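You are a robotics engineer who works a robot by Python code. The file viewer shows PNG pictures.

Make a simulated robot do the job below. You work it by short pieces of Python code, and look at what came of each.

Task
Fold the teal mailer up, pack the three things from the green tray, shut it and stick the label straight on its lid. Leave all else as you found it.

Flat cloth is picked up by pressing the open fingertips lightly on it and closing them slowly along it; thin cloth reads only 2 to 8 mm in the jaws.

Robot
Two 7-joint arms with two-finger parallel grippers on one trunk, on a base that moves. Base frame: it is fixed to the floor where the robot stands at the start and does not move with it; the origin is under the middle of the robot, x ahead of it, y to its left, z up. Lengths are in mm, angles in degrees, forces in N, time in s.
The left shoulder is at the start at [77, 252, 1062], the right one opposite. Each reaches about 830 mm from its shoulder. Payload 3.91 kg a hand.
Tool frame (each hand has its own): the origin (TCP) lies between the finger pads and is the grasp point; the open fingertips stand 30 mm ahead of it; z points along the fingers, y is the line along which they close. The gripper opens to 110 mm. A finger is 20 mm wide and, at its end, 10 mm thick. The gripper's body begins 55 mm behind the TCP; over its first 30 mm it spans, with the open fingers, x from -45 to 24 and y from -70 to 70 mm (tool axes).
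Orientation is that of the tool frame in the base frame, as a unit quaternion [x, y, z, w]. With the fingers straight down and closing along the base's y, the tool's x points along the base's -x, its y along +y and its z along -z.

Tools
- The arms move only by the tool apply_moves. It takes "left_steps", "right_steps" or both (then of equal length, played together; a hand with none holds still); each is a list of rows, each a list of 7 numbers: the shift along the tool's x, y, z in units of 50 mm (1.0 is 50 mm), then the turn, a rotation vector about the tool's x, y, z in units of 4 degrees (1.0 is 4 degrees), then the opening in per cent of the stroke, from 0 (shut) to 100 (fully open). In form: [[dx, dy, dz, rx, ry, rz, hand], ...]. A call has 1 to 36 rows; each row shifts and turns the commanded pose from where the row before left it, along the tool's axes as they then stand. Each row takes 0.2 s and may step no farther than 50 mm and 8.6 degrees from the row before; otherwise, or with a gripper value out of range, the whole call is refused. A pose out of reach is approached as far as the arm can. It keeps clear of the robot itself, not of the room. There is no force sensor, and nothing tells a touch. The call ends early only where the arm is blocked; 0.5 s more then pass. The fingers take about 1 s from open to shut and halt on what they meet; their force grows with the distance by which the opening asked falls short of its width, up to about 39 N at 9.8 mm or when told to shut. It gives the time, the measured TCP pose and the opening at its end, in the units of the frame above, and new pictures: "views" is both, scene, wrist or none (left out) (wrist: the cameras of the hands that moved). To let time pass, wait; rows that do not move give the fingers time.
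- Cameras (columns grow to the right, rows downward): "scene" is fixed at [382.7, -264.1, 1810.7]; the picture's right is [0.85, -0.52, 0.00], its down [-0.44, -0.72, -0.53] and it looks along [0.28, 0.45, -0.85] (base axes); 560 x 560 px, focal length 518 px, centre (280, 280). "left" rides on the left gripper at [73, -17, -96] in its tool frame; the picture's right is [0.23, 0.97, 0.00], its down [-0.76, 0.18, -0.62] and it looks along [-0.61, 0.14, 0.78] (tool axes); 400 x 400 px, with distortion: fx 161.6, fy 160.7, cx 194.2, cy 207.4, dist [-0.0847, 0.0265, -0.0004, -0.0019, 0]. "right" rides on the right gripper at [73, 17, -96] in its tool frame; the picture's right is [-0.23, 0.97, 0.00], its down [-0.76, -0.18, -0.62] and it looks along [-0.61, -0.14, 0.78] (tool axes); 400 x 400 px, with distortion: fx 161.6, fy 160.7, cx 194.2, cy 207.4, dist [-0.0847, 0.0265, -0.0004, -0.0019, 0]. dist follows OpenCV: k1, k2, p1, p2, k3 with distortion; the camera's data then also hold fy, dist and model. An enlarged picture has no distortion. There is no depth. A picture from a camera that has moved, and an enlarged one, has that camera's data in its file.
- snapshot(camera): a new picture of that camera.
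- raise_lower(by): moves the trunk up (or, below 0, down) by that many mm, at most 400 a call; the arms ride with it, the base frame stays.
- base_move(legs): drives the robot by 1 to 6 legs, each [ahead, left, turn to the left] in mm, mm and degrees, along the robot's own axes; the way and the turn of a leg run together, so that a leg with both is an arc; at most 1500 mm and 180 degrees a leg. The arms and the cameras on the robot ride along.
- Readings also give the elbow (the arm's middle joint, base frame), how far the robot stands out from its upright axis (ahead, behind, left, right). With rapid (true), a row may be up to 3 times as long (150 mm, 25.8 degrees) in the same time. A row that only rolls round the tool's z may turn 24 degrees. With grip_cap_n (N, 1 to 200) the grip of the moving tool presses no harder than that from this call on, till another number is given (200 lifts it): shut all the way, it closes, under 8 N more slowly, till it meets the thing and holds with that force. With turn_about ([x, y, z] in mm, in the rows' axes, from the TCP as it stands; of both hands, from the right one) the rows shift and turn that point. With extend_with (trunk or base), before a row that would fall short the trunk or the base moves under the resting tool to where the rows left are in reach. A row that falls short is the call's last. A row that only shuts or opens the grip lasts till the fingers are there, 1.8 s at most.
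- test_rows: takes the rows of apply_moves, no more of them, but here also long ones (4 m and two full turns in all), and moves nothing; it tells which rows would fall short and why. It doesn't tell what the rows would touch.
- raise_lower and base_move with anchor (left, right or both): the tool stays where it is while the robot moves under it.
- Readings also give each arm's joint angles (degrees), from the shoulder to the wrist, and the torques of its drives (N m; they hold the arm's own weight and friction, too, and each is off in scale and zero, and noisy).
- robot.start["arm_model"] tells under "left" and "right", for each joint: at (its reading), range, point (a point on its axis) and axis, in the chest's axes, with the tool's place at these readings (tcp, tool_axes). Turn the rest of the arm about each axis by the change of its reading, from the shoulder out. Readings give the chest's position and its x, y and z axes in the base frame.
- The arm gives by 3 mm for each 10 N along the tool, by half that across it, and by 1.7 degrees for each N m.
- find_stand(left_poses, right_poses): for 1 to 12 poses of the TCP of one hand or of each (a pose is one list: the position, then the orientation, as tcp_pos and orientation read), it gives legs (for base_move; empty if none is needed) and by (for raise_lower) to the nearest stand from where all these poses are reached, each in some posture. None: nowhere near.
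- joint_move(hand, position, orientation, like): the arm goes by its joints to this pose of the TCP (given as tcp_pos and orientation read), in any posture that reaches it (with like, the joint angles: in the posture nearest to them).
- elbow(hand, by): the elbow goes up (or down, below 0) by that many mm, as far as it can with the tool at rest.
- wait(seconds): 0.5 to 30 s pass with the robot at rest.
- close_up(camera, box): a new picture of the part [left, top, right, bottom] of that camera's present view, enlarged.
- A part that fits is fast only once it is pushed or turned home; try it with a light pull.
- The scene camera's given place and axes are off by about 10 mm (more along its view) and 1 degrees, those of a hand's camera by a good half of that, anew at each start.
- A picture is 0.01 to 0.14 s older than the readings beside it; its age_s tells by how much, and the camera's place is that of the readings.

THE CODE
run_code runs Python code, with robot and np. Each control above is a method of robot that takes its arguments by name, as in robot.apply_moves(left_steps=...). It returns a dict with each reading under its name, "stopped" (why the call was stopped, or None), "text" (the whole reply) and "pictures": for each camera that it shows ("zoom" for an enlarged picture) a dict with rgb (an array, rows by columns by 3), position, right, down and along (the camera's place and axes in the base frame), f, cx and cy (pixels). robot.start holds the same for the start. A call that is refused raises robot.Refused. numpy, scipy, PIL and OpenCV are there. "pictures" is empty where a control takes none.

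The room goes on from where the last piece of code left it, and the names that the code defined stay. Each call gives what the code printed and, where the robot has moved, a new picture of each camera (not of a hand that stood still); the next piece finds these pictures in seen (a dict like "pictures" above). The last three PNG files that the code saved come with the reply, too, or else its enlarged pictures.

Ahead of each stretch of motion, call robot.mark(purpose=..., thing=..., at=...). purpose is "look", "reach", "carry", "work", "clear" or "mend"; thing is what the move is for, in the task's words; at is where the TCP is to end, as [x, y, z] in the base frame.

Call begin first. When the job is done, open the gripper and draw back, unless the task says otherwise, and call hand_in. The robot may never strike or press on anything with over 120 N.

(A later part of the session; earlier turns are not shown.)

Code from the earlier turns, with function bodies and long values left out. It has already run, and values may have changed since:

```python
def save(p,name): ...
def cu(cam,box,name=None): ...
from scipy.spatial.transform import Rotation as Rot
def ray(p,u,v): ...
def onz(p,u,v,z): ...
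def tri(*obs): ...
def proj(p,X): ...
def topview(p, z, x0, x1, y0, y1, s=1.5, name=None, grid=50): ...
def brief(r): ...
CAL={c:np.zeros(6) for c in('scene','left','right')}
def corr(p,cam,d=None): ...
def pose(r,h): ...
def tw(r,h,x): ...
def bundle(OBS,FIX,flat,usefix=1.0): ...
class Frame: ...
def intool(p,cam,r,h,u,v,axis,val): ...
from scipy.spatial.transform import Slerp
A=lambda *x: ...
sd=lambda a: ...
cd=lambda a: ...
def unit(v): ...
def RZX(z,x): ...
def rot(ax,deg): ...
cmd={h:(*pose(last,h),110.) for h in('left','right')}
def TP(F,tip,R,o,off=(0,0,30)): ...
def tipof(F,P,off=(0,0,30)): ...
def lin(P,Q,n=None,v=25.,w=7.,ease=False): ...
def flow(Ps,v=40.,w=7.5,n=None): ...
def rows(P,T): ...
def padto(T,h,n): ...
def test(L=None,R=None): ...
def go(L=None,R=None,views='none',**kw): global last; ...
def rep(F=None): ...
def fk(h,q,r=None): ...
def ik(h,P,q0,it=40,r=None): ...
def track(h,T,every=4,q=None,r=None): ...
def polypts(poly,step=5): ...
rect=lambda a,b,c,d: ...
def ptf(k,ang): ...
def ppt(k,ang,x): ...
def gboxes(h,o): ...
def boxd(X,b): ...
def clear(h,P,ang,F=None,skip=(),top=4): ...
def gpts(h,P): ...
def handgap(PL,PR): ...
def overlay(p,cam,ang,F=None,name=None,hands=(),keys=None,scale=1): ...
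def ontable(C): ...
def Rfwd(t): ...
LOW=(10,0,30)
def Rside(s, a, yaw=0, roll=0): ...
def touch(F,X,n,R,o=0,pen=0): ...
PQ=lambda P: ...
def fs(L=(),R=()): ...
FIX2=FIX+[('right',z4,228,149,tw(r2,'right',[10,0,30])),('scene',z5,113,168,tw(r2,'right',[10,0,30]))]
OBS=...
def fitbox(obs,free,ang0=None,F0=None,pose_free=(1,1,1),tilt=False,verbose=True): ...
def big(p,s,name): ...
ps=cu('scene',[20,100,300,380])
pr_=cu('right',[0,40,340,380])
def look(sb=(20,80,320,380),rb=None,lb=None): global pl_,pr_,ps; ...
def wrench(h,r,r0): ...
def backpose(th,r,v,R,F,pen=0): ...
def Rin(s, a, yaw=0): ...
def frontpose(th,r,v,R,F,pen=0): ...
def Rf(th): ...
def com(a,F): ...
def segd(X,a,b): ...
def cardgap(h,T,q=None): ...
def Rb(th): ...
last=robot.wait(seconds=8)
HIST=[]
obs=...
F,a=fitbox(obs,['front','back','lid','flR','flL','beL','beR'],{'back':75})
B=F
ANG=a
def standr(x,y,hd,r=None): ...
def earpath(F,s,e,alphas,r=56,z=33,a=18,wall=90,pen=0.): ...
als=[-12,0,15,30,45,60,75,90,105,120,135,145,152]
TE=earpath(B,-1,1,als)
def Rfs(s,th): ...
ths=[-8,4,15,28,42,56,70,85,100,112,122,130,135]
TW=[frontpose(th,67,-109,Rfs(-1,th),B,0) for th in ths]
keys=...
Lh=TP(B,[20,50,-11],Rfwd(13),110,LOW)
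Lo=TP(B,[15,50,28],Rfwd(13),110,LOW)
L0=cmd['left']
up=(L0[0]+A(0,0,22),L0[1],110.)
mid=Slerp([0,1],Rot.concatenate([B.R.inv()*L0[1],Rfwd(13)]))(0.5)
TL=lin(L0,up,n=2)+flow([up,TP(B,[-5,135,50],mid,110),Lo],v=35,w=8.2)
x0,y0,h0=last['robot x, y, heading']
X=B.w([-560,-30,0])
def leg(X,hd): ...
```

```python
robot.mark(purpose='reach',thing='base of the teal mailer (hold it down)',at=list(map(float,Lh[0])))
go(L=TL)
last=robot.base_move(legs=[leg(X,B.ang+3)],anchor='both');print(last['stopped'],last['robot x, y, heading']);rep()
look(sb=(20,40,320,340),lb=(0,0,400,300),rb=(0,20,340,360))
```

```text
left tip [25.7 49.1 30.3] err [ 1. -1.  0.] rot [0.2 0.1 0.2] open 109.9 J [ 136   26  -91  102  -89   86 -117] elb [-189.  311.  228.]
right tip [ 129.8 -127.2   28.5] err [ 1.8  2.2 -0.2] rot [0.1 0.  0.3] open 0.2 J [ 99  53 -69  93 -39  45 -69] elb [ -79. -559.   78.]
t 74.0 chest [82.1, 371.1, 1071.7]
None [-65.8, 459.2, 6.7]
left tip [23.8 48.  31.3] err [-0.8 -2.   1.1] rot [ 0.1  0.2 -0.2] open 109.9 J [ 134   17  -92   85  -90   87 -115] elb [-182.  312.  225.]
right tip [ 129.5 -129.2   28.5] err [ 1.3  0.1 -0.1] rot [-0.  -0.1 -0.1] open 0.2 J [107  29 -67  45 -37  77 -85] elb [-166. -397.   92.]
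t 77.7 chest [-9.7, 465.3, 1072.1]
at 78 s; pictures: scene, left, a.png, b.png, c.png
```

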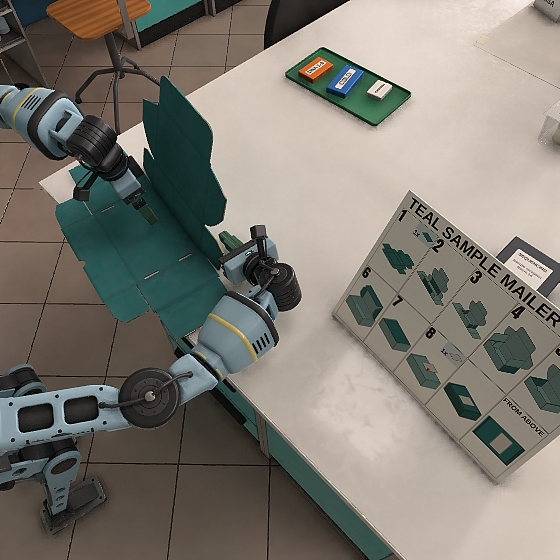

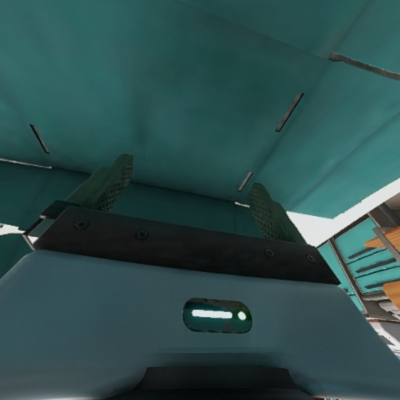

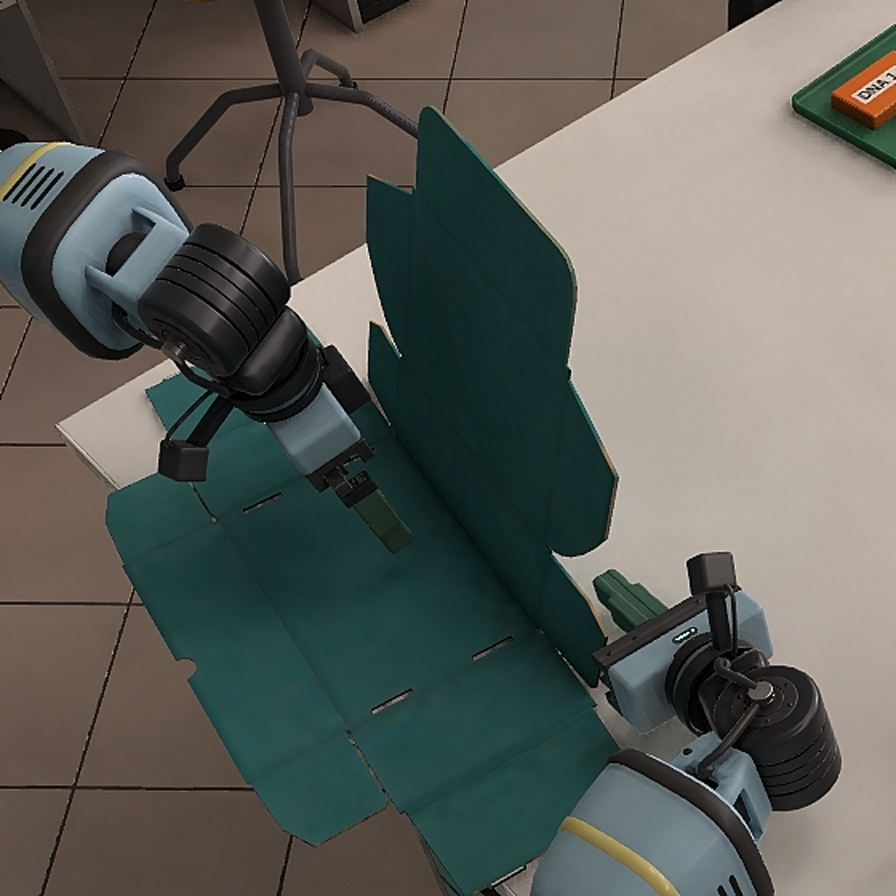

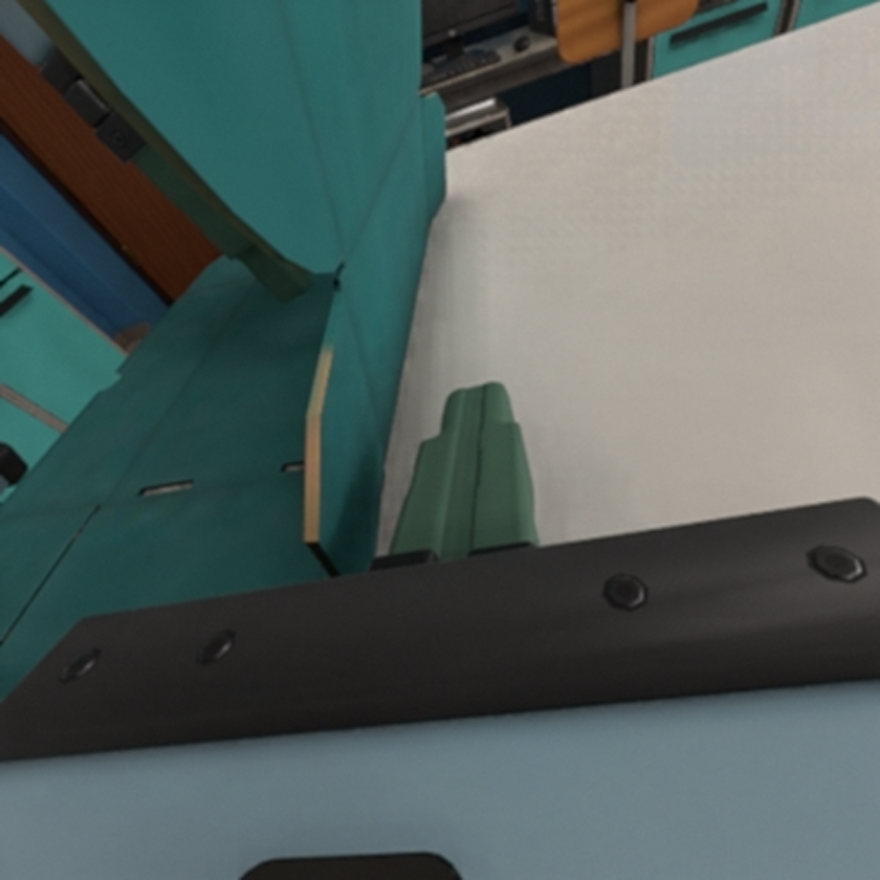

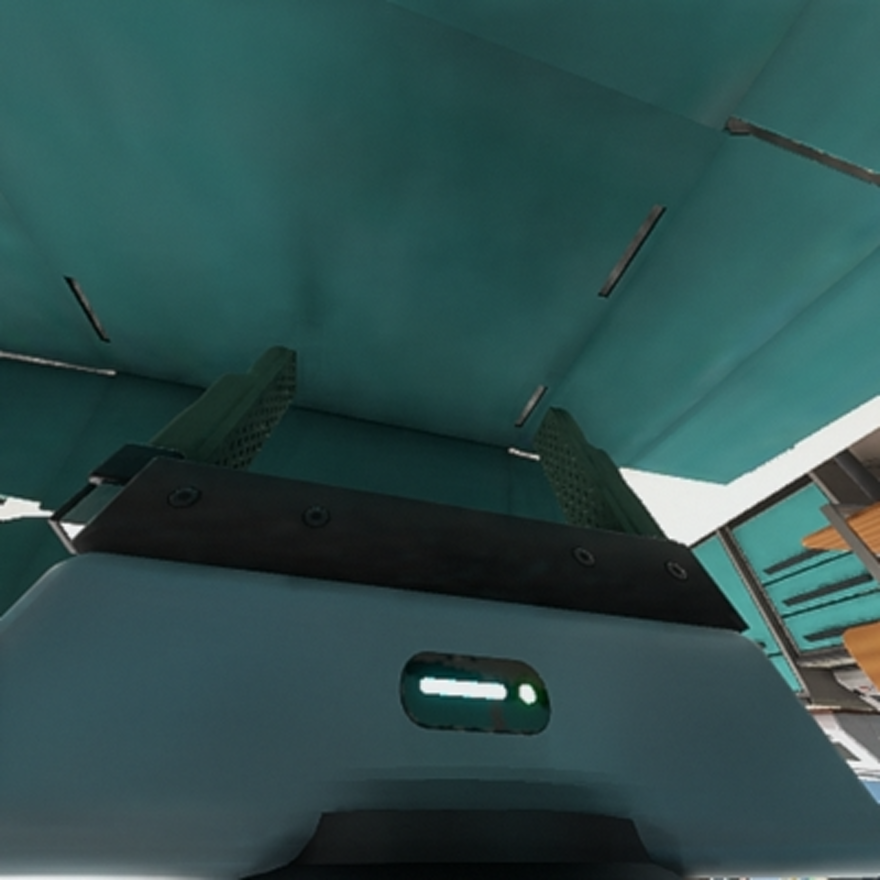

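```python
new=[('scene',ps,1.6,dict(A=(392,701),B=(493,647),C=(263,503),D=(357,458),E=(348,731),F=(216,523))),
('left',pl_,2.2,dict(B=(88,311),C=(631,255),D=(530,407),F=(727,125),L=(116,374))),('right',pr_,2.2,dict(A=(167,489),E=(98,507)))]
cnt={}
for c_,p,s,d in new:
    for n in d: cnt[n]=cnt.get(n,0)+1
OBS2=OBS+[(n+'_2',c_,p,u/s,v/s) for c_,p,s,d in new for n,(u,v) in d.items() if cnt[n]>1]
cal,z_,PT=bundle(OBS2,FIX2,sorted({o[0] for o in OBS2}));print(cal,CAL)
CAL.update(cal)
obs=[('scene',ps,1.6,{'A':(392,701),'B':(493,647),'C':(263,503),'D':(357,458),'N':(189,662),'K':(317,846),'K2':(286,830),'J':(108,494),'J2':(105,523),'Q':(617,478),'Q2':(607,539),'QL':(367,175),'TR':(570,369),'S1':(369,320)}),
('left',pl_,2.2,dict(B=(88,311),C=(631,255),D=(530,407),F=(727,125),L=(116,374),U=(724,483))),('right',pr_,2.2,dict(A=(167,489),E=(98,507),P=(311,542),P2=(313,418)))]
F,a=fitbox(obs,['front','back','lid','flR','flL','beL','beR'],ANG)
B=F;ANG=a
def earpath(F,s,e,alphas,r=53,z=34,a=17,yaw=0,wall=88):
    out=[];uw=e*(76+z/np.tan(np.radians(wall)))
    for al in alphas:
        yw=np.interp(al,[60,135],[0,yaw]);R=Rside(s,a,yw);yax=R.apply([0,1,0]);k=-e*np.sign(yax[0])
        d=A(-e*sd(al),s*cd(al),0);n=A(-e*cd(al),-s*sd(al),0);X=A(uw,s*114.5,z)+d*r-n*1.5
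        C=R.apply(np.array([[x,k*y,0] for x in(-10,10) for y in(0,9)]))
        pad=X-R.apply([0,k*np.interp(al,[80,100],[9,0]),0]);pad=pad-n*(((pad+C)@n).max()-X@n)
        # the other pad must clear the wall's end and, at its tip, the wall's face
        ey=-k*yax;W=A(uw+e*1.5,s*114.5,z);need=max((W-pad)@ey,(W[0]-pad[0])/ey[0] if s*pad[1]<114.5 else 0)
        o=max(0.,np.interp(al,[35,80],[0,1])*(need+np.interp(al,[80,105,130],[10,6,1])))
        out.append(TP(F,pad+ey*o/2,R,o))
    return out
als=[-10,3,17,32,47,62,77,92,107,121,134,144,151]
TE=earpath(B,-1,1,als,yaw=20)
for al,P in zip(als,TE): print(al,tipof(B,P).round(0),round(P[2]),clear('right',P,{'back':88,'beR':al},top=4),handgap(Lh,P))
```

```text
cost 34.51536375748604 z 902.3175119461295 +- 0.6497288828515329
{'scene': array([ 1.75, -9.45,  5.94,  0.78, -1.06, -0.35]), 'left': array([-3.4 ,  4.16, -4.07, -0.7 ,  0.57, -0.07]), 'right': array([ 5.64,  4.78, 13.69,  0.06,  0.28, -0.15])} {'scene': array([ 0.81, -7.28,  5.5 ,  0.9 , -1.01, -0.45]), 'left': array([-3.4 ,  4.45, -3.92, -0.6 ,  0.56, -0.05]), 'right': array([ 5.55,  4.67, 13.83,  0.06,  0.29, -0.16])}
s A 0.7; s B 0.3; s C 0.4; s D 0.8; s N 2.1; s K 1.5; s K2 2.6; s J 1.9; s J2 1.0; s Q 1.5; s Q2 0.9; s QL 0.4; s TR 0.2; s S1 1.8; l B 0.3; l C 0.6; l D 0.6; l F 0.9; l L 0.6; l U 1.5; r A 0.9; r E 0.6; r P 0.6; r P2 0.9; 
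frame in TF [94.3 26.2  0. ] yaw -9.5 dz,pitch,roll [0. 0. 0.] {'back': 72.9, 'front': 0.7, 'lid': 1.4, 'flR': 1.6, 'flL': 1.0, 'beL': -7.1, 'beR': -3.6}
-10 [  97. -166.   34.] 0 [(-4.2, 'tip-1', 'beR'), (2.9, 'fing-1', 'beR'), (5.7, 'tip+1', 'beR'), (6.8, 'fing+1', 'beR')] (153.2, 'tip-1')
3 [  85. -168.   34.] 0 [(-1.2, 'tip-1', 'beR'), (3.1, 'fing-1', 'beR'), (8.8, 'tip+1', 'beR'), (10.4, 'fing+1', 'beR')] (149.9, 'tip-1')
17 [  73. -166.   34.] 0 [(-1.0, 'tip-1', 'beR'), (4.5, 'fing-1', 'beR'), (8.6, 'tip+1', 'beR'), (11.3, 'body2', 'table')] (144.8, 'tip-1')
32 [  61. -161.   34.] 0 [(-0.8, 'tip-1', 'beR'), (7.5, 'tip+1', 'beR'), (9.0, 'fing-1', 'beR'), (11.3, 'body2', 'table')] (137.5, 'tip-1')
47 [  55. -153.   34.] 10 [(-0.4, 'tip-1', 'beR'), (9.1, 'body2', 'inR'), (11.3, 'body2', 'table'), (13.1, 'tip+1', 'beR')] (128.3, 'tip-1')
62 [  55. -143.   34.] 28 [(0.1, 'tip-1', 'beR'), (8.4, 'body2', 'inR'), (11.3, 'body2', 'table'), (15.8, 'body', 'inR')] (117.4, 'tip-1')
77 [  60. -133.   34.] 48 [(0.3, 'tip-1', 'beR'), (8.3, 'body2', 'inR'), (11.3, 'body2', 'table'), (15.8, 'body', 'inR')] (105.0, 'tip-1')
92 [  56. -123.   34.] 58 [(0.3, 'tip-1', 'beR'), (8.3, 'body2', 'inR'), (10.8, 'tip+1', 'back'), (10.8, 'tip+1', 'beR')] (91.8, 'tip-1')
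107 [  55. -110.   34.] 60 [(0.4, 'tip-1', 'beR'), (5.3, 'tip+1', 'back'), (5.3, 'tip+1', 'beR'), (8.3, 'body2', 'inR')] (76.3, 'tip-1')
121 [ 57. -99.  34.] 57 [(0.9, 'tip-1', 'beR'), (2.2, 'tip+1', 'beR'), (2.3, 'tip+1', 'back'), (8.3, 'body2', 'inR')] (63.7, 'tip-1')
134 [ 61. -90.  34.] 52 [(0.3, 'tip+1', 'beR'), (0.4, 'tip+1', 'back'), (1.2, 'tip-1', 'beR'), (4.0, 'fing+1', 'back')] (53.2, 'tip-1')
144 [ 66. -82.  34.] 49 [(0.3, 'fing+1', 'back'), (0.3, 'fing+1', 'beR'), (0.6, 'tip+1', 'back'), (0.7, 'tip+1', 'beR')] (47.4, 'tip-1')
151 [ 69. -78.  34.] 45 [(0.2, 'fing+1', 'back'), (0.3, 'fing+1', 'beR'), (1.2, 'tip-1', 'beR'), (2.4, 'tip+1', 'back')] (45.1, 'tip-1')
at 78 s; pictures: none, as the robot has not moved
```

```python
def earpath(F,s,e,alphas,r=51,z=34,a=17,yaw=0,wall=88,marg=22):
    out=[];uw=e*(76+z/np.tan(np.radians(wall)))
    for al in alphas:
        yw=np.interp(al,[60,135],[0,yaw]);R=Rside(s,a,yw);yax=R.apply([0,1,0]);k=-e*np.sign(yax[0])
        d=A(-e*sd(al),s*cd(al),0);n=A(-e*cd(al),-s*sd(al),0);X=A(uw,s*114.5,z)+d*r-n*1.5
        C=R.apply(np.array([[x,k*y,0] for x in(-10,10) for y in(0,9)]))
        pad=X-R.apply([0,k*np.interp(al,[80,100],[9,0]),0]);pad=pad-n*(((pad+C)@n).max()-X@n)
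        ey=-k*yax;W=A(uw+e*1.5,s*114.5,z);need=max((W-pad)@ey,(W[0]-pad[0])/ey[0] if s*pad[1]<114.5 else 0)
        o=max(0.,np.interp(al,[25,75],[0,1])*(need+np.interp(al,[80,105,125,140],[marg,marg-4,6,1])))
        out.append(TP(F,pad+ey*o/2,R,o))
    return out
TE=earpath(B,-1,1,als,yaw=20)
print([(round(P[2]),clear('right',P,{'back':88,'beR':al},skip=[('tip','be'),('fing','be'),('tip','back'),('fing','back')],top=1)[0]) for al,P in zip(als,TE)])
pre=TP(B,[112,-160,33],Rside(-1,17),0)
Lh=TP(B,[18,49,-11],Rfwd(13),110,LOW);Lm=TP(B,[18,49,6],Rfwd(13),110,LOW)
TL=lin(cmd['left'],Lm,n=2)+lin(Lm,Lh,n=3)
TR=lin(cmd['right'],pre,n=5)+TE
print(test(TL,TR))
robot.mark(purpose='work',thing='right back ear of the teal mailer (fold in)',at=list(map(float,TE[-1][0])))
go(L=TL,R=TR[:13])
look(sb=(40,100,300,360),lb=(0,0,400,300),rb=(0,20,340,360))
```

```text
[(0, (11.3, 'body2', 'table')), (0, (11.3, 'body2', 'table')), (0, (11.3, 'body2', 'table')), (5, (11.3, 'body2', 'table')), (22, (8.7, 'body2', 'inR')), (42, (8.3, 'body2', 'inR')), (62, (8.3, 'body2', 'inR')), (68, (8.3, 'body2', 'inR')), (70, (8.3, 'body2', 'inR')), (60, (8.3, 'body2', 'inR')), (53, (8.3, 'body2', 'inR')), (47, (8.2, 'cam', 'flR')), (43, (4.7, 'cam', 'flR'))]
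every row is in reach
left tip [27.  46.1  0.5] err [-0.9 -2.9  9.2] rot [-0.  -0.2 -0.2] open 109.8 J [ 132   17  -94   85  -93   84 -115] elb [-182.  312.  211.]
right tip [  62.7 -121.8   33.6] err [-0.4  1.4 -0.5] rot [ 0.2 -0.1  0.4] open 68.5 J [100  48 -67  86 -42  49 -68] elb [-227. -495.   79.]
t 80.6 chest [-10.4, 463.1, 1073.1]
at 81 s; pictures: scene, right, left, a.png, b.png, c.png
```

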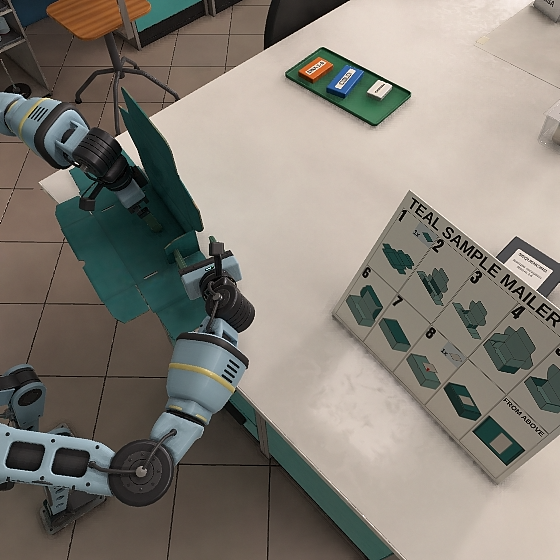

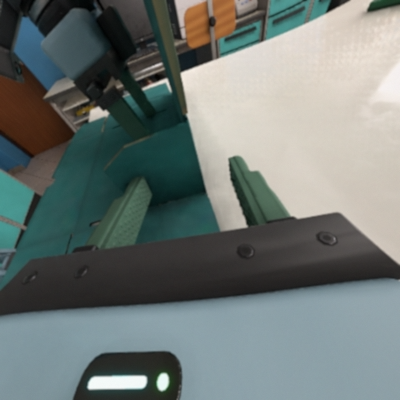

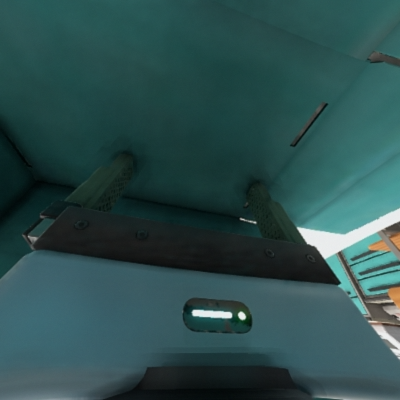

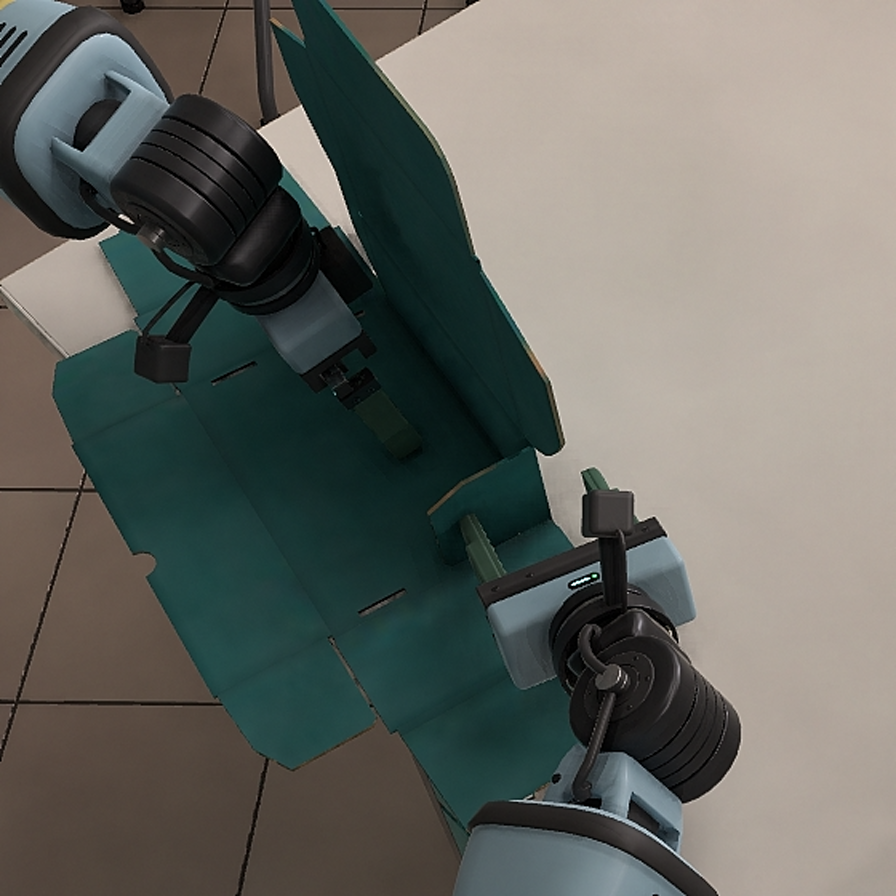

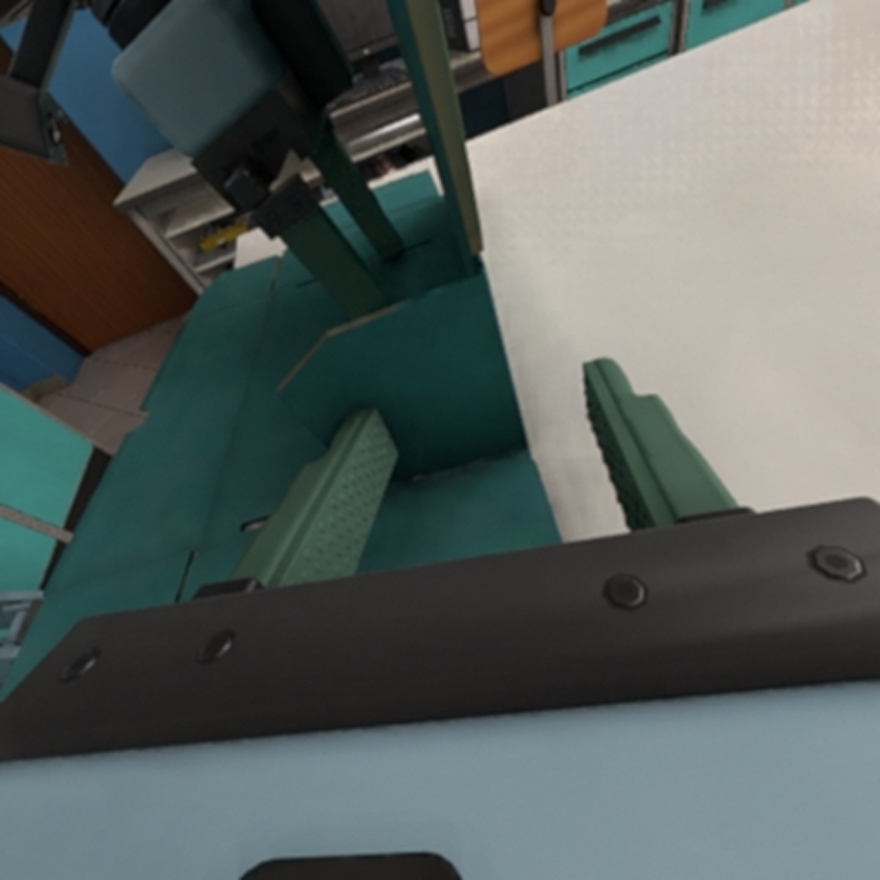

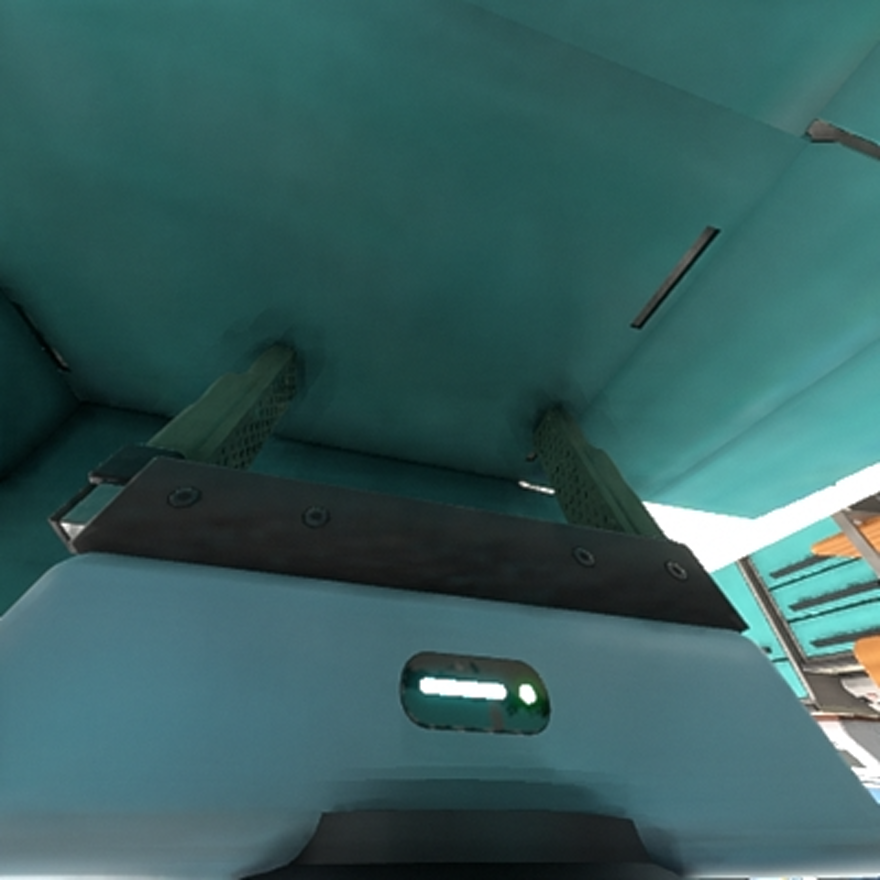

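```python
go(R=TR[13:]);HIST.append(last);pm=cu('right',(0,20,340,360));big(pm,2.2,'c.png')
Rout=TP(B,[52,-150,38],Rside(-1,17,12),62)
TRo=flow([cmd['right'],TP(B,[62,-100,35],Rside(-1,17,17),58),Rout],v=22)
robot.mark(purpose='clear',thing='right back ear of the teal mailer',at=list(map(float,Rout[0])))
go(R=TRo)
look(sb=(40,80,300,340),rb=(0,20,340,360))
```

```text
left tip [27.  46.3  0.5] err [-0.9 -2.7  9.2] rot [ 0.1 -0.3 -0.2] open 109.9 J [ 132   17  -93   85  -93   85 -115] elb [-180.  314.  207.]
right tip [ 69.7 -78.9  34.6] err [-0.1  0.2  0.4] rot [ 0.2 -0.5 -0.4] open 43.5 J [107  48 -78  97 -54  26 -50] elb [-223. -490.   99.]
t 82.0 chest [-10.9, 462.5, 1070.9]
left tip [27.  46.3  0.5] err [-0.9 -2.7  9.2] rot [ 0.1 -0.3 -0.2] open 109.9 J [ 132   17  -93   85  -93   85 -115] elb [-180.  314.  207.]
right tip [  51.5 -151.5   38. ] err [-0.7 -1.4 -0.1] rot [ 0.1 -0.2 -0.4] open 62.4 J [100  54 -67  92 -42  45 -65] elb [-254. -520.   80.]
t 83.5 chest [-11.0, 462.6, 1070.9]
at 84 s; pictures: scene, right, c.png, a.png, b.png
```

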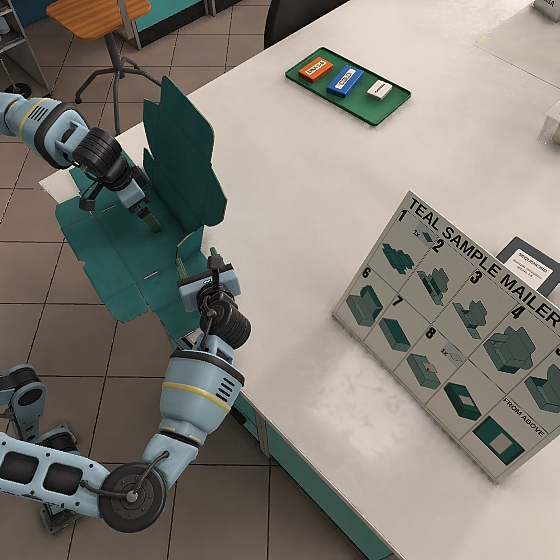

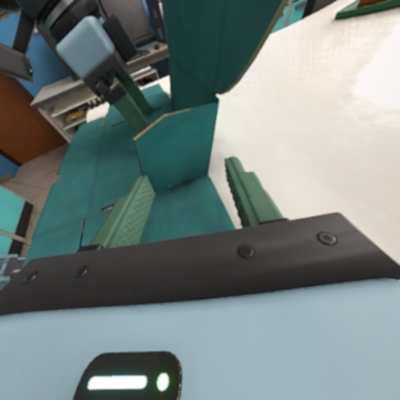

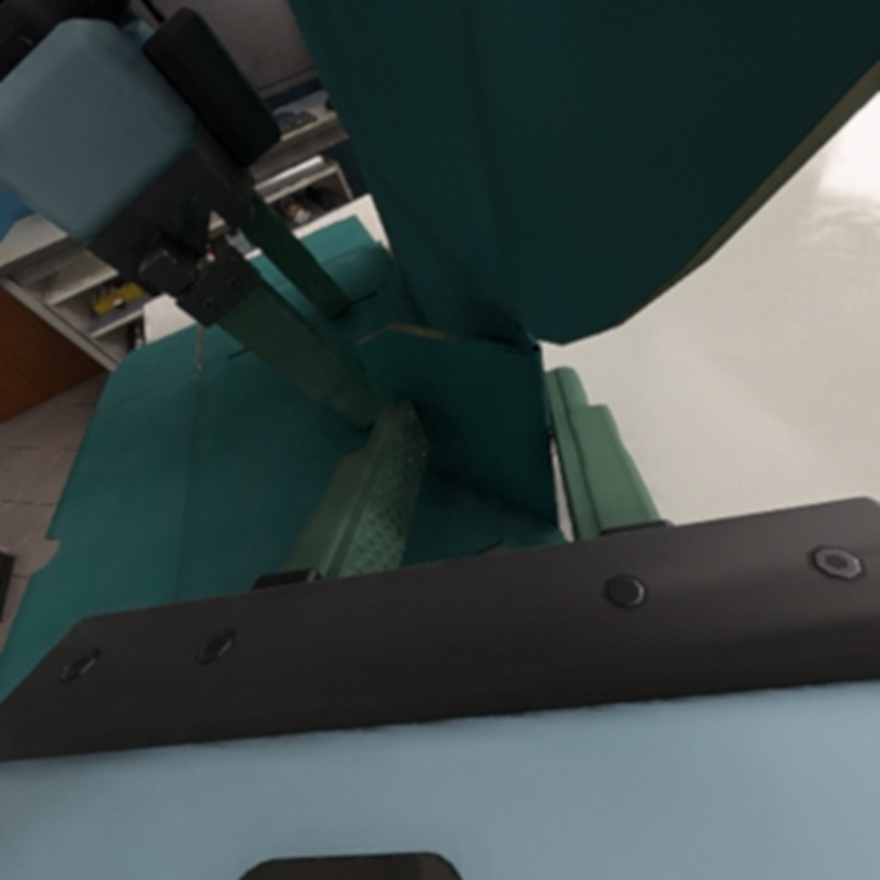

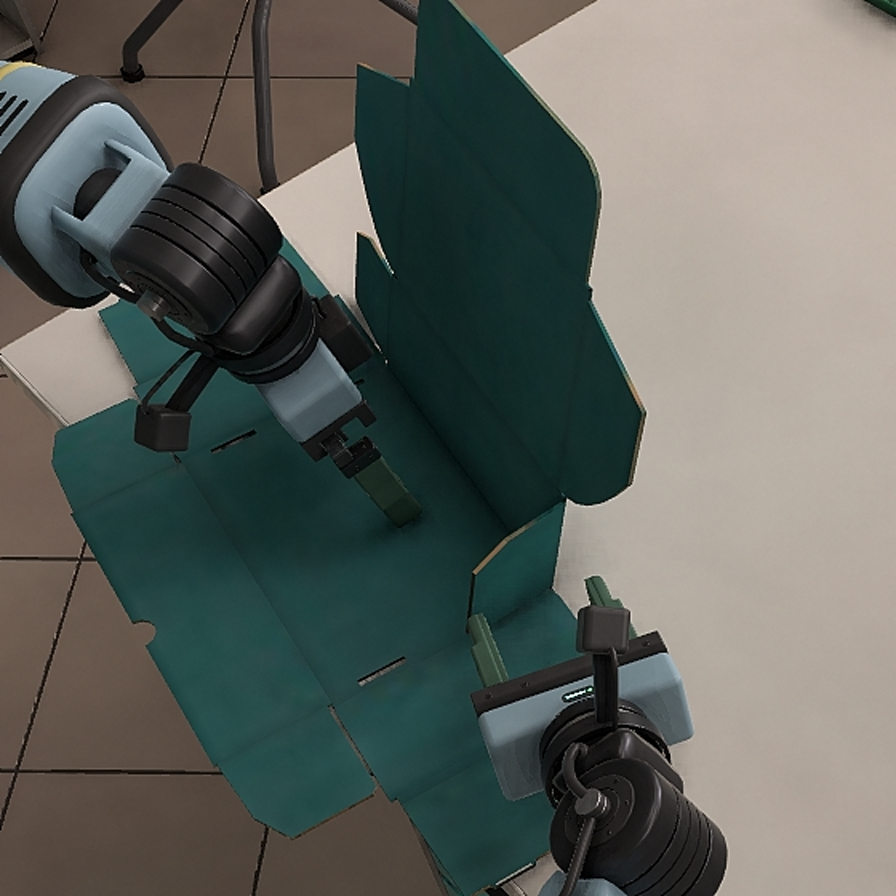

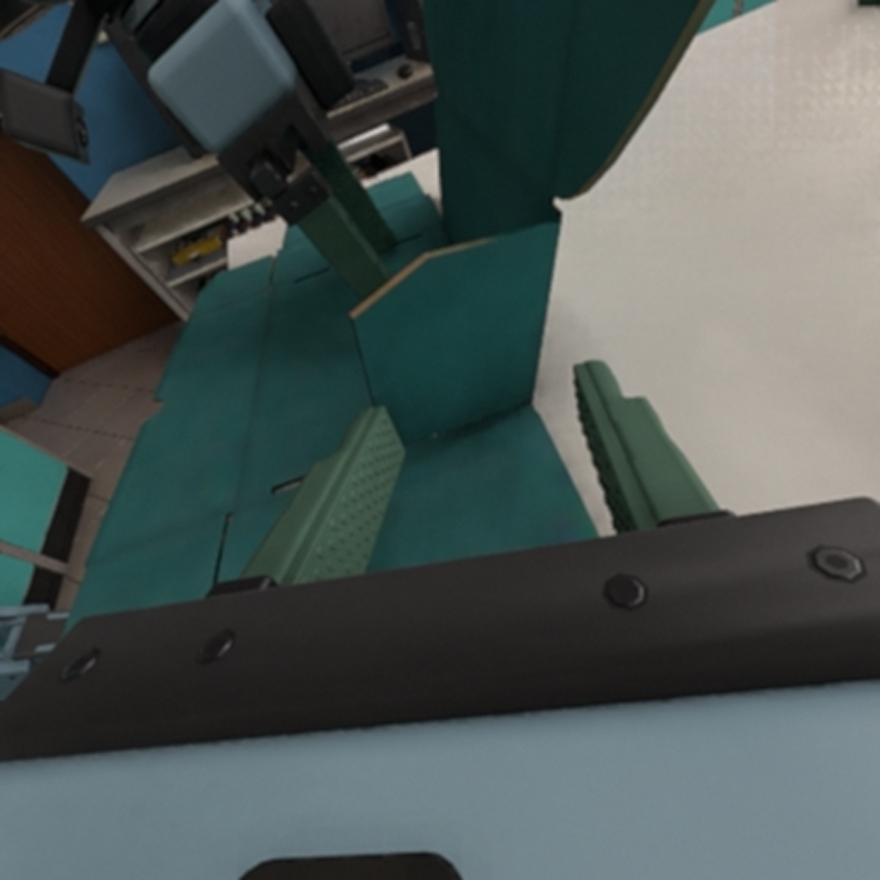

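```python
obs=[('scene',ps,1.6,{'A':(382,671),'C':(234,440),'N':(151,627),'K':(292,838),'K2':(257,820),'J':(55,432),'Q':(645,412),'Q2':(632,483),'QL':(358,64),'TR':(591,288),'S1':(358,233),'P':(473,573),'P2':(506,538)}),
('right',pr_,2.2,dict(P=(352,317),P2=(427,257),E=(231,514)))]
F,a=fitbox(obs,['front','back','lid','flR','flL','beL','beR'],dict(ANG,beR=85))
B=F;ANG=a
F2,a2=fitbox([('right',pm,2.2,dict(P=(360,342),P2=(393,325)))],['beR'],dict(ANG,beR=150,back=87),pose_free=(0,0,0))
```

```text
s A 0.5; s C 1.7; s N 0.3; s K 0.7; s K2 1.8; s J 2.1; s Q 0.9; s Q2 0.4; s QL 0.6; s TR 0.2; s S1 0.6; s P 1.0; s P2 0.5; r P 0.3; r P2 0.9; r E 1.7; 
frame in TF [93.8 26.7  0. ] yaw -9.68 dz,pitch,roll [-0. -0. -0.] {'back': 73.7, 'front': 0.3, 'lid': -0.7, 'flR': 0.6, 'flL': 0.4, 'beL': -8.1, 'beR': 73.7}
r P 0.7; r P2 0.9; 
frame in TF [93.8 26.8  0. ] yaw -9.71 dz,pitch,roll [0. 0. 0.] {'back': 87.0, 'front': 0.3, 'lid': -0.7, 'flR': 0.6, 'flL': 0.4, 'beL': -8.1, 'beR': 149.5}
at 84 s; pictures: none, as the robot has not moved
```

```python
def Rfs(s,th): return Rside(s,np.interp(th,[0,20,50,90,135],[-6,-2,9,14,20]),np.interp(th,[0,30,60,135],[10,14,12,6]))
ths=[-3,6,15,26,39,53,68,83,97,110,120,127]
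TW=[frontpose(th,68,-108,Rfs(-1,th),B,0) for th in ths]
Ru=TP(B,[-144,-108,-22],Rfs(-1,0),0)
way=[cmd['right'],TP(B,[-30,-195,45],Rside(-1,15,12),20),TP(B,[-150,-222,22],Rside(-1,5,12),0),TP(B,[-160,-205,-24],Rside(-1,-4,10),0),Ru]
TR=flow(way,v=38)
st={'back':74,'beR':74}
print([(clear('right',P,st,top=1)[0]) for P in TR])
for th,P in zip(ths,TW): print(th,tipof(B,P).round(0),clear('right',P,dict(st,front=th),skip=[('tip','front'),('tip','feR')],top=3),clear('left',(*pose(last,'left'),110),dict(st,front=th),skip=[('tip','base'),('tip','table'),('tip','out'),('fing','base'),('fing','table')],top=1))
print(test(R=TR+TW))
```

```text
[(14.8, 'body2', 'inR'), (18.8, 'body2', 'table'), (18.5, 'body2', 'table'), (15.8, 'body2', 'table'), (18.7, 'body', 'table'), (38.8, 'tip+1', 'inR'), (40.5, 'tip-1', 'feR'), (36.4, 'tip+1', 'feR'), (29.4, 'tip+1', 'feR'), (19.7, 'tip+1', 'feR'), (10.9, 'tip+1', 'feR'), (9.8, 'tip+1', 'feR'), (9.1, 'tip+1', 'front')]
-3 [-143. -108.  -17.] [(3.1, 'fing-1', 'feR'), (3.2, 'fing+1', 'feR'), (5.8, 'car+1', 'feR')] [(24.6, 'fing+1', 'outL')]
6 [-145. -108.   -7.] [(2.6, 'fing+1', 'feR'), (3.9, 'fing-1', 'feR'), (4.0, 'car+1', 'feR')] [(24.6, 'fing+1', 'outL')]
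15 [-145. -108.    3.] [(2.4, 'fing+1', 'feR'), (3.0, 'car+1', 'feR'), (5.8, 'fing-1', 'feR')] [(24.6, 'fing+1', 'outL')]
26 [-144. -108.   15.] [(1.1, 'fing+1', 'feR'), (4.8, 'car+1', 'feR'), (8.2, 'fing-1', 'feR')] [(24.6, 'fing+1', 'outL')]
39 [-139. -108.   29.] [(-0.5, 'fing+1', 'feR'), (6.9, 'car+1', 'feR'), (10.6, 'fing-1', 'feR')] [(24.6, 'fing+1', 'outL')]
53 [-129. -108.   43.] [(-1.1, 'fing+1', 'feR'), (8.0, 'car+1', 'feR'), (11.8, 'body', 'feR')] [(24.6, 'fing+1', 'outL')]
68 [-115. -108.   56.] [(0.6, 'fing+1', 'feR'), (7.6, 'car+1', 'feR'), (12.3, 'body', 'feR')] [(18.5, 'cam', 'front')]
83 [ -97. -108.   64.] [(0.6, 'fing+1', 'feR'), (6.9, 'car+1', 'feR'), (12.8, 'body', 'feR')] [(11.5, 'cam', 'front')]
97 [ -80. -108.   67.] [(0.5, 'fing+1', 'feR'), (9.5, 'car+1', 'feR'), (13.4, 'body', 'feR')] [(15.9, 'cam', 'front')]
110 [ -66. -108.   67.] [(2.0, 'fing+1', 'feR'), (13.8, 'car+1', 'feR'), (14.6, 'body', 'feR')] [(23.8, 'cam', 'front')]
120 [ -55. -108.   65.] [(2.8, 'fing+1', 'feR'), (15.5, 'body', 'feR'), (15.6, 'fing-1', 'feR')] [(23.3, 'body', 'front')]
127 [ -47. -108.   62.] [(4.0, 'fing+1', 'feR'), (15.6, 'fing-1', 'feR'), (16.1, 'body', 'feR')] [(20.6, 'body', 'front')]
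every row is in reach
at 84 s; pictures: scene
```

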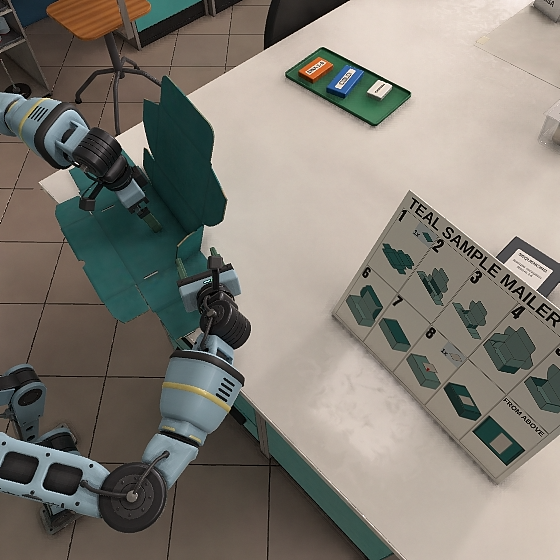

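```python
robot.mark(purpose='reach',thing='front wall of the teal mailer',at=list(map(float,Ru[0])))
go(R=TR)
robot.mark(purpose='work',thing='front wall of the teal mailer (fold up)',at=list(map(float,TW[-1][0])))
go(R=TW);HIST.append(last);print(last['right_joint torques'])
look(sb=(20,80,280,340),rb=(0,20,340,360),lb=(0,0,400,300))
```

```text
left tip [27.5 45.9  0.5] err [-0.9 -2.7  9.2] rot [ 0.1 -0.3 -0.2] open 109.9 J [ 132   17  -94   85  -93   84 -115] elb [-181.  311.  211.]
right tip [-144.8 -109.5  -22. ] err [-0.8 -1.5  0. ] rot [-0.  -0.1  0.1] open 0.0 J [  67   67  -67  124    8   27 -132] elb [-350. -567.   39.]
t 86.6 chest [-10.6, 463.5, 1071.0]
left tip [29.3 44.9  2.8] err [ 0.9 -3.8 11.5] rot [ 0.1 -0.6  0.7] open 109.9 J [ 132   17  -93   85  -93   85 -114] elb [-179.  313.  210.]
right tip [ -46.8 -109.    63.4] err [ 0.1 -1.1  1.6] rot [ 0.  -0.2  0.1] open 0.0 J [ 130   62 -103  114  -25   30  -71] elb [-271. -550.  173.]
t 89.4 chest [-11.0, 464.1, 1069.9]
[13.66, -0.06, 8.82, -2.47, 0.31, -1.3, -0.03]
at 89 s; pictures: scene, right, a.png, b.png, c.png
```

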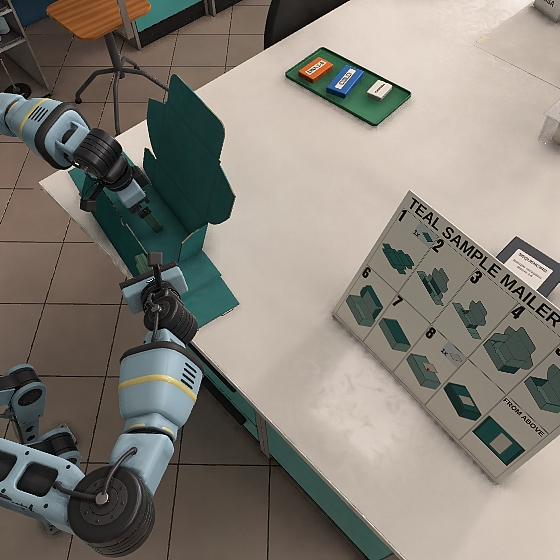

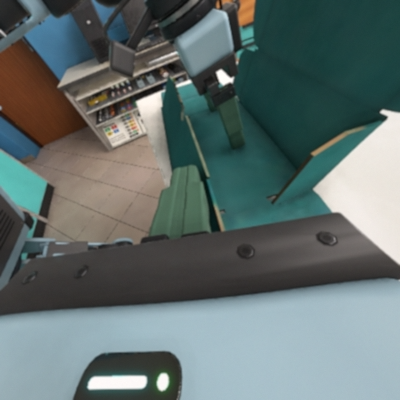

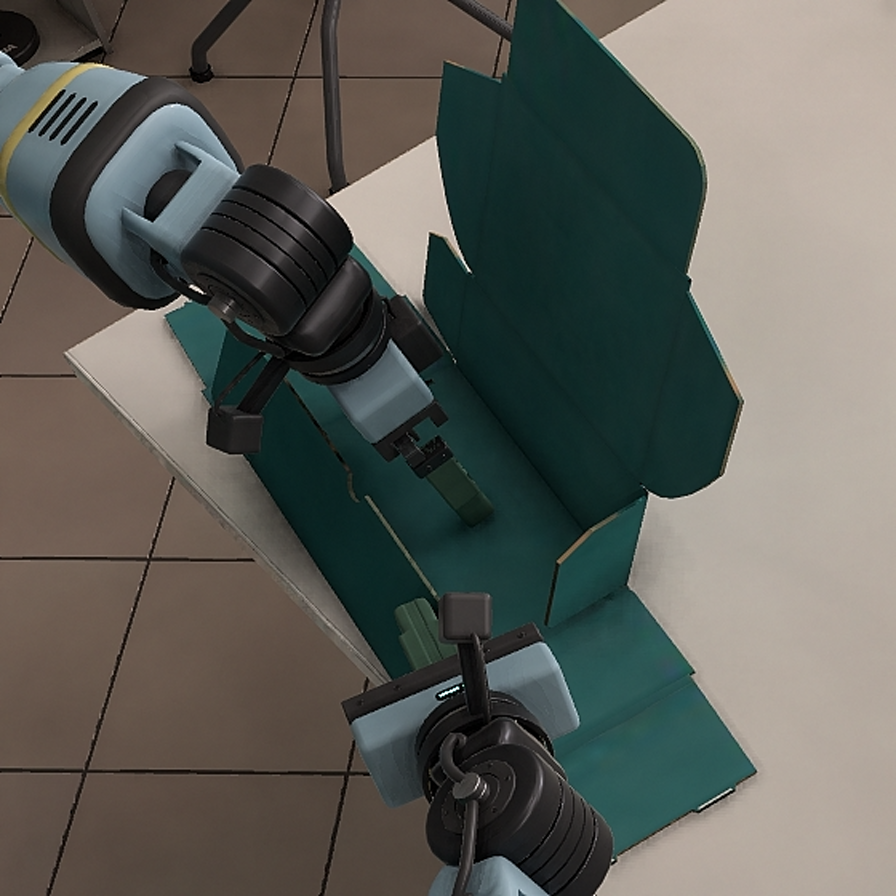

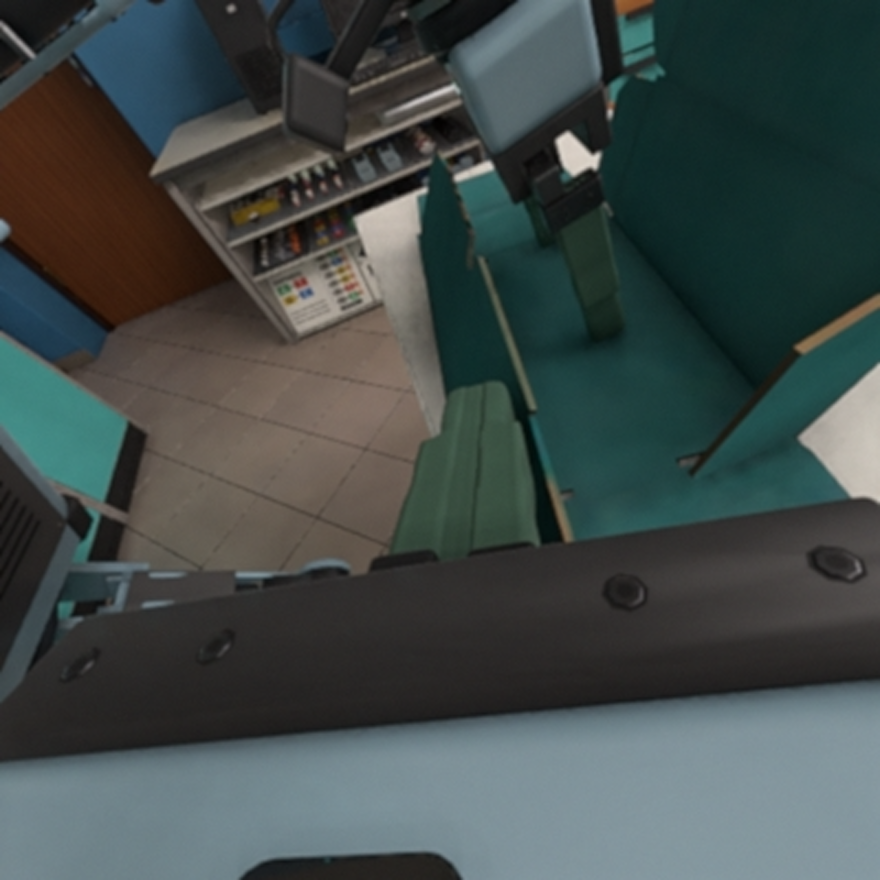

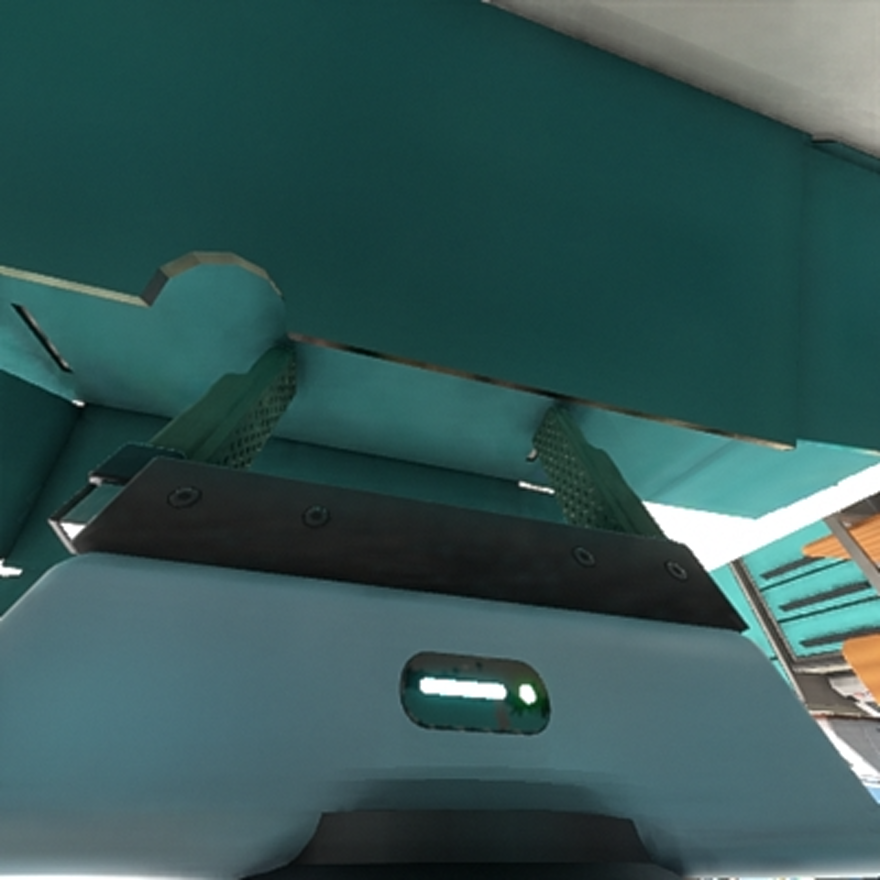

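```python
obs=[('scene',ps,1.6,{'Q':(742,402),'Q2':(724,474),'QL':(445,62),'TR':(691,279),'S1':(430,233),'P':(556,563),'P2':(588,531),'G2':(756,772),'R':(695,673),'H':(165,316),'N':(354,498)}),
('right',pr_,2.2,{'FR':(533,410),'P':(799,350),'P0':(693,473)}),
('left',pl_,2.2,{'B':(44,339),'L':(81,403),'M':(519,483),'U':(754,518),'FL':(795,447),'F':(812,138),('front',-153.5,-10):(148,303),('front',-153.5,10):(289,336)})]
F,a=fitbox(obs,['front','back','lid','flR','flL','beL','beR','outR','outL'],dict(ANG,front=122),tilt=True)
B=F;ANG=a
print(tipof(B,(*pose(last,'right'),0)),clear('right',(*pose(last,'right'),0),a))
overlay(ps,'scene',a,F,name='a.png',scale=1.6);
```

```text
s Q 0.9; s Q2 0.9; s QL 0.1; s TR 0.5; s S1 1.5; s P 0.9; s P2 0.8; s G2 0.2; s R 1.2; s H 1.1; s N 1.0; r FR 1.4; r P 0.4; r P0 2.4; l B 0.9; l L 1.6; l M 0.0; l U 0.8; l FL 0.9; l F 0.7; l ('front', -153.5, -10) 0.6; l ('front', -153.5, 10) 0.6; 
frame in TF [95.4 25.5  0. ] yaw -8.78 dz,pitch,roll [-1.5  0.4 -0. ] {'back': 69.2, 'front': 120.2, 'lid': -0.9, 'flR': 0.5, 'flL': 1.3, 'beL': -7.5, 'beR': 74.4, 'outR': -0.4, 'outL': 0.4}
[ -50.35 -107.27   63.39] [(-1.8, 'tip+1', 'feR'), (-1.7, 'tip+1', 'front'), (1.3, 'fing+1', 'feR'), (5.2, 'tip-1', 'front')]
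at 89 s; pictures: a.png
```

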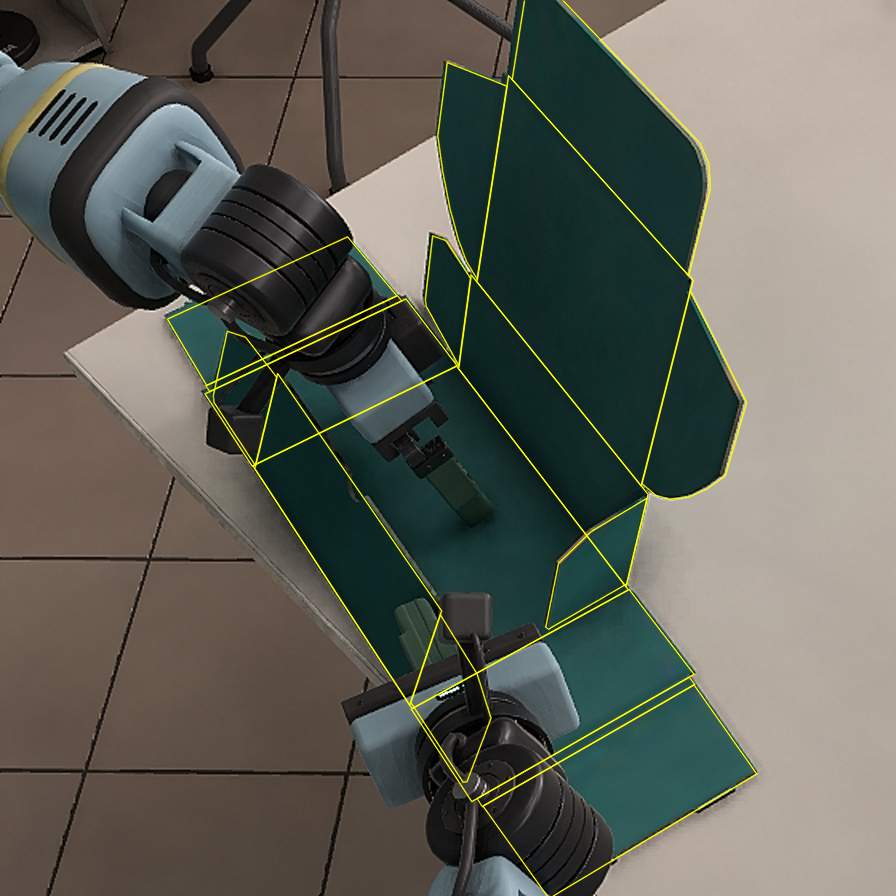

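```python
TW2=[frontpose(th,r,-107,Rside(-1,20,4),B,1) for th,r in((130,68),(136,67),(141,66),(144,66))]
print([clear('left',(*pose(last,'left'),110),dict(ANG,front=th),skip=[('tip','base'),('tip','table'),('tip','out'),('fing','base'),('fing','table')],top=1) for th in(135,145)])
go(R=TW2);HIST.append(last);print(last['right_joint torques'])
look(sb=(20,80,280,340),rb=(0,20,340,360),lb=(0,0,400,300))
```

```text
[[(24.6, 'car-1', 'front')], [(19.3, 'fing-1', 'front')]]
left tip [28.3 45.5  2.9] err [ 0.8 -3.8 11.5] rot [ 0.1 -0.7  0.7] open 109.9 J [ 132   17  -94   85  -93   84 -114] elb [-176.  317.  210.]
right tip [ -33.4 -108.1   51.6] err [-2.5 -1.2  3. ] rot [ 0.2 -0.2  0.4] open 0.0 J [ 126   58 -100  106  -23   38  -76] elb [-264. -528.  163.]
t 90.6 chest [-11.5, 463.9, 1069.9]
[12.96, -0.58, 7.26, -3.19, -0.11, -1.41, -0.11]
at 91 s; pictures: scene, right, a.png, b.png, c.png
```

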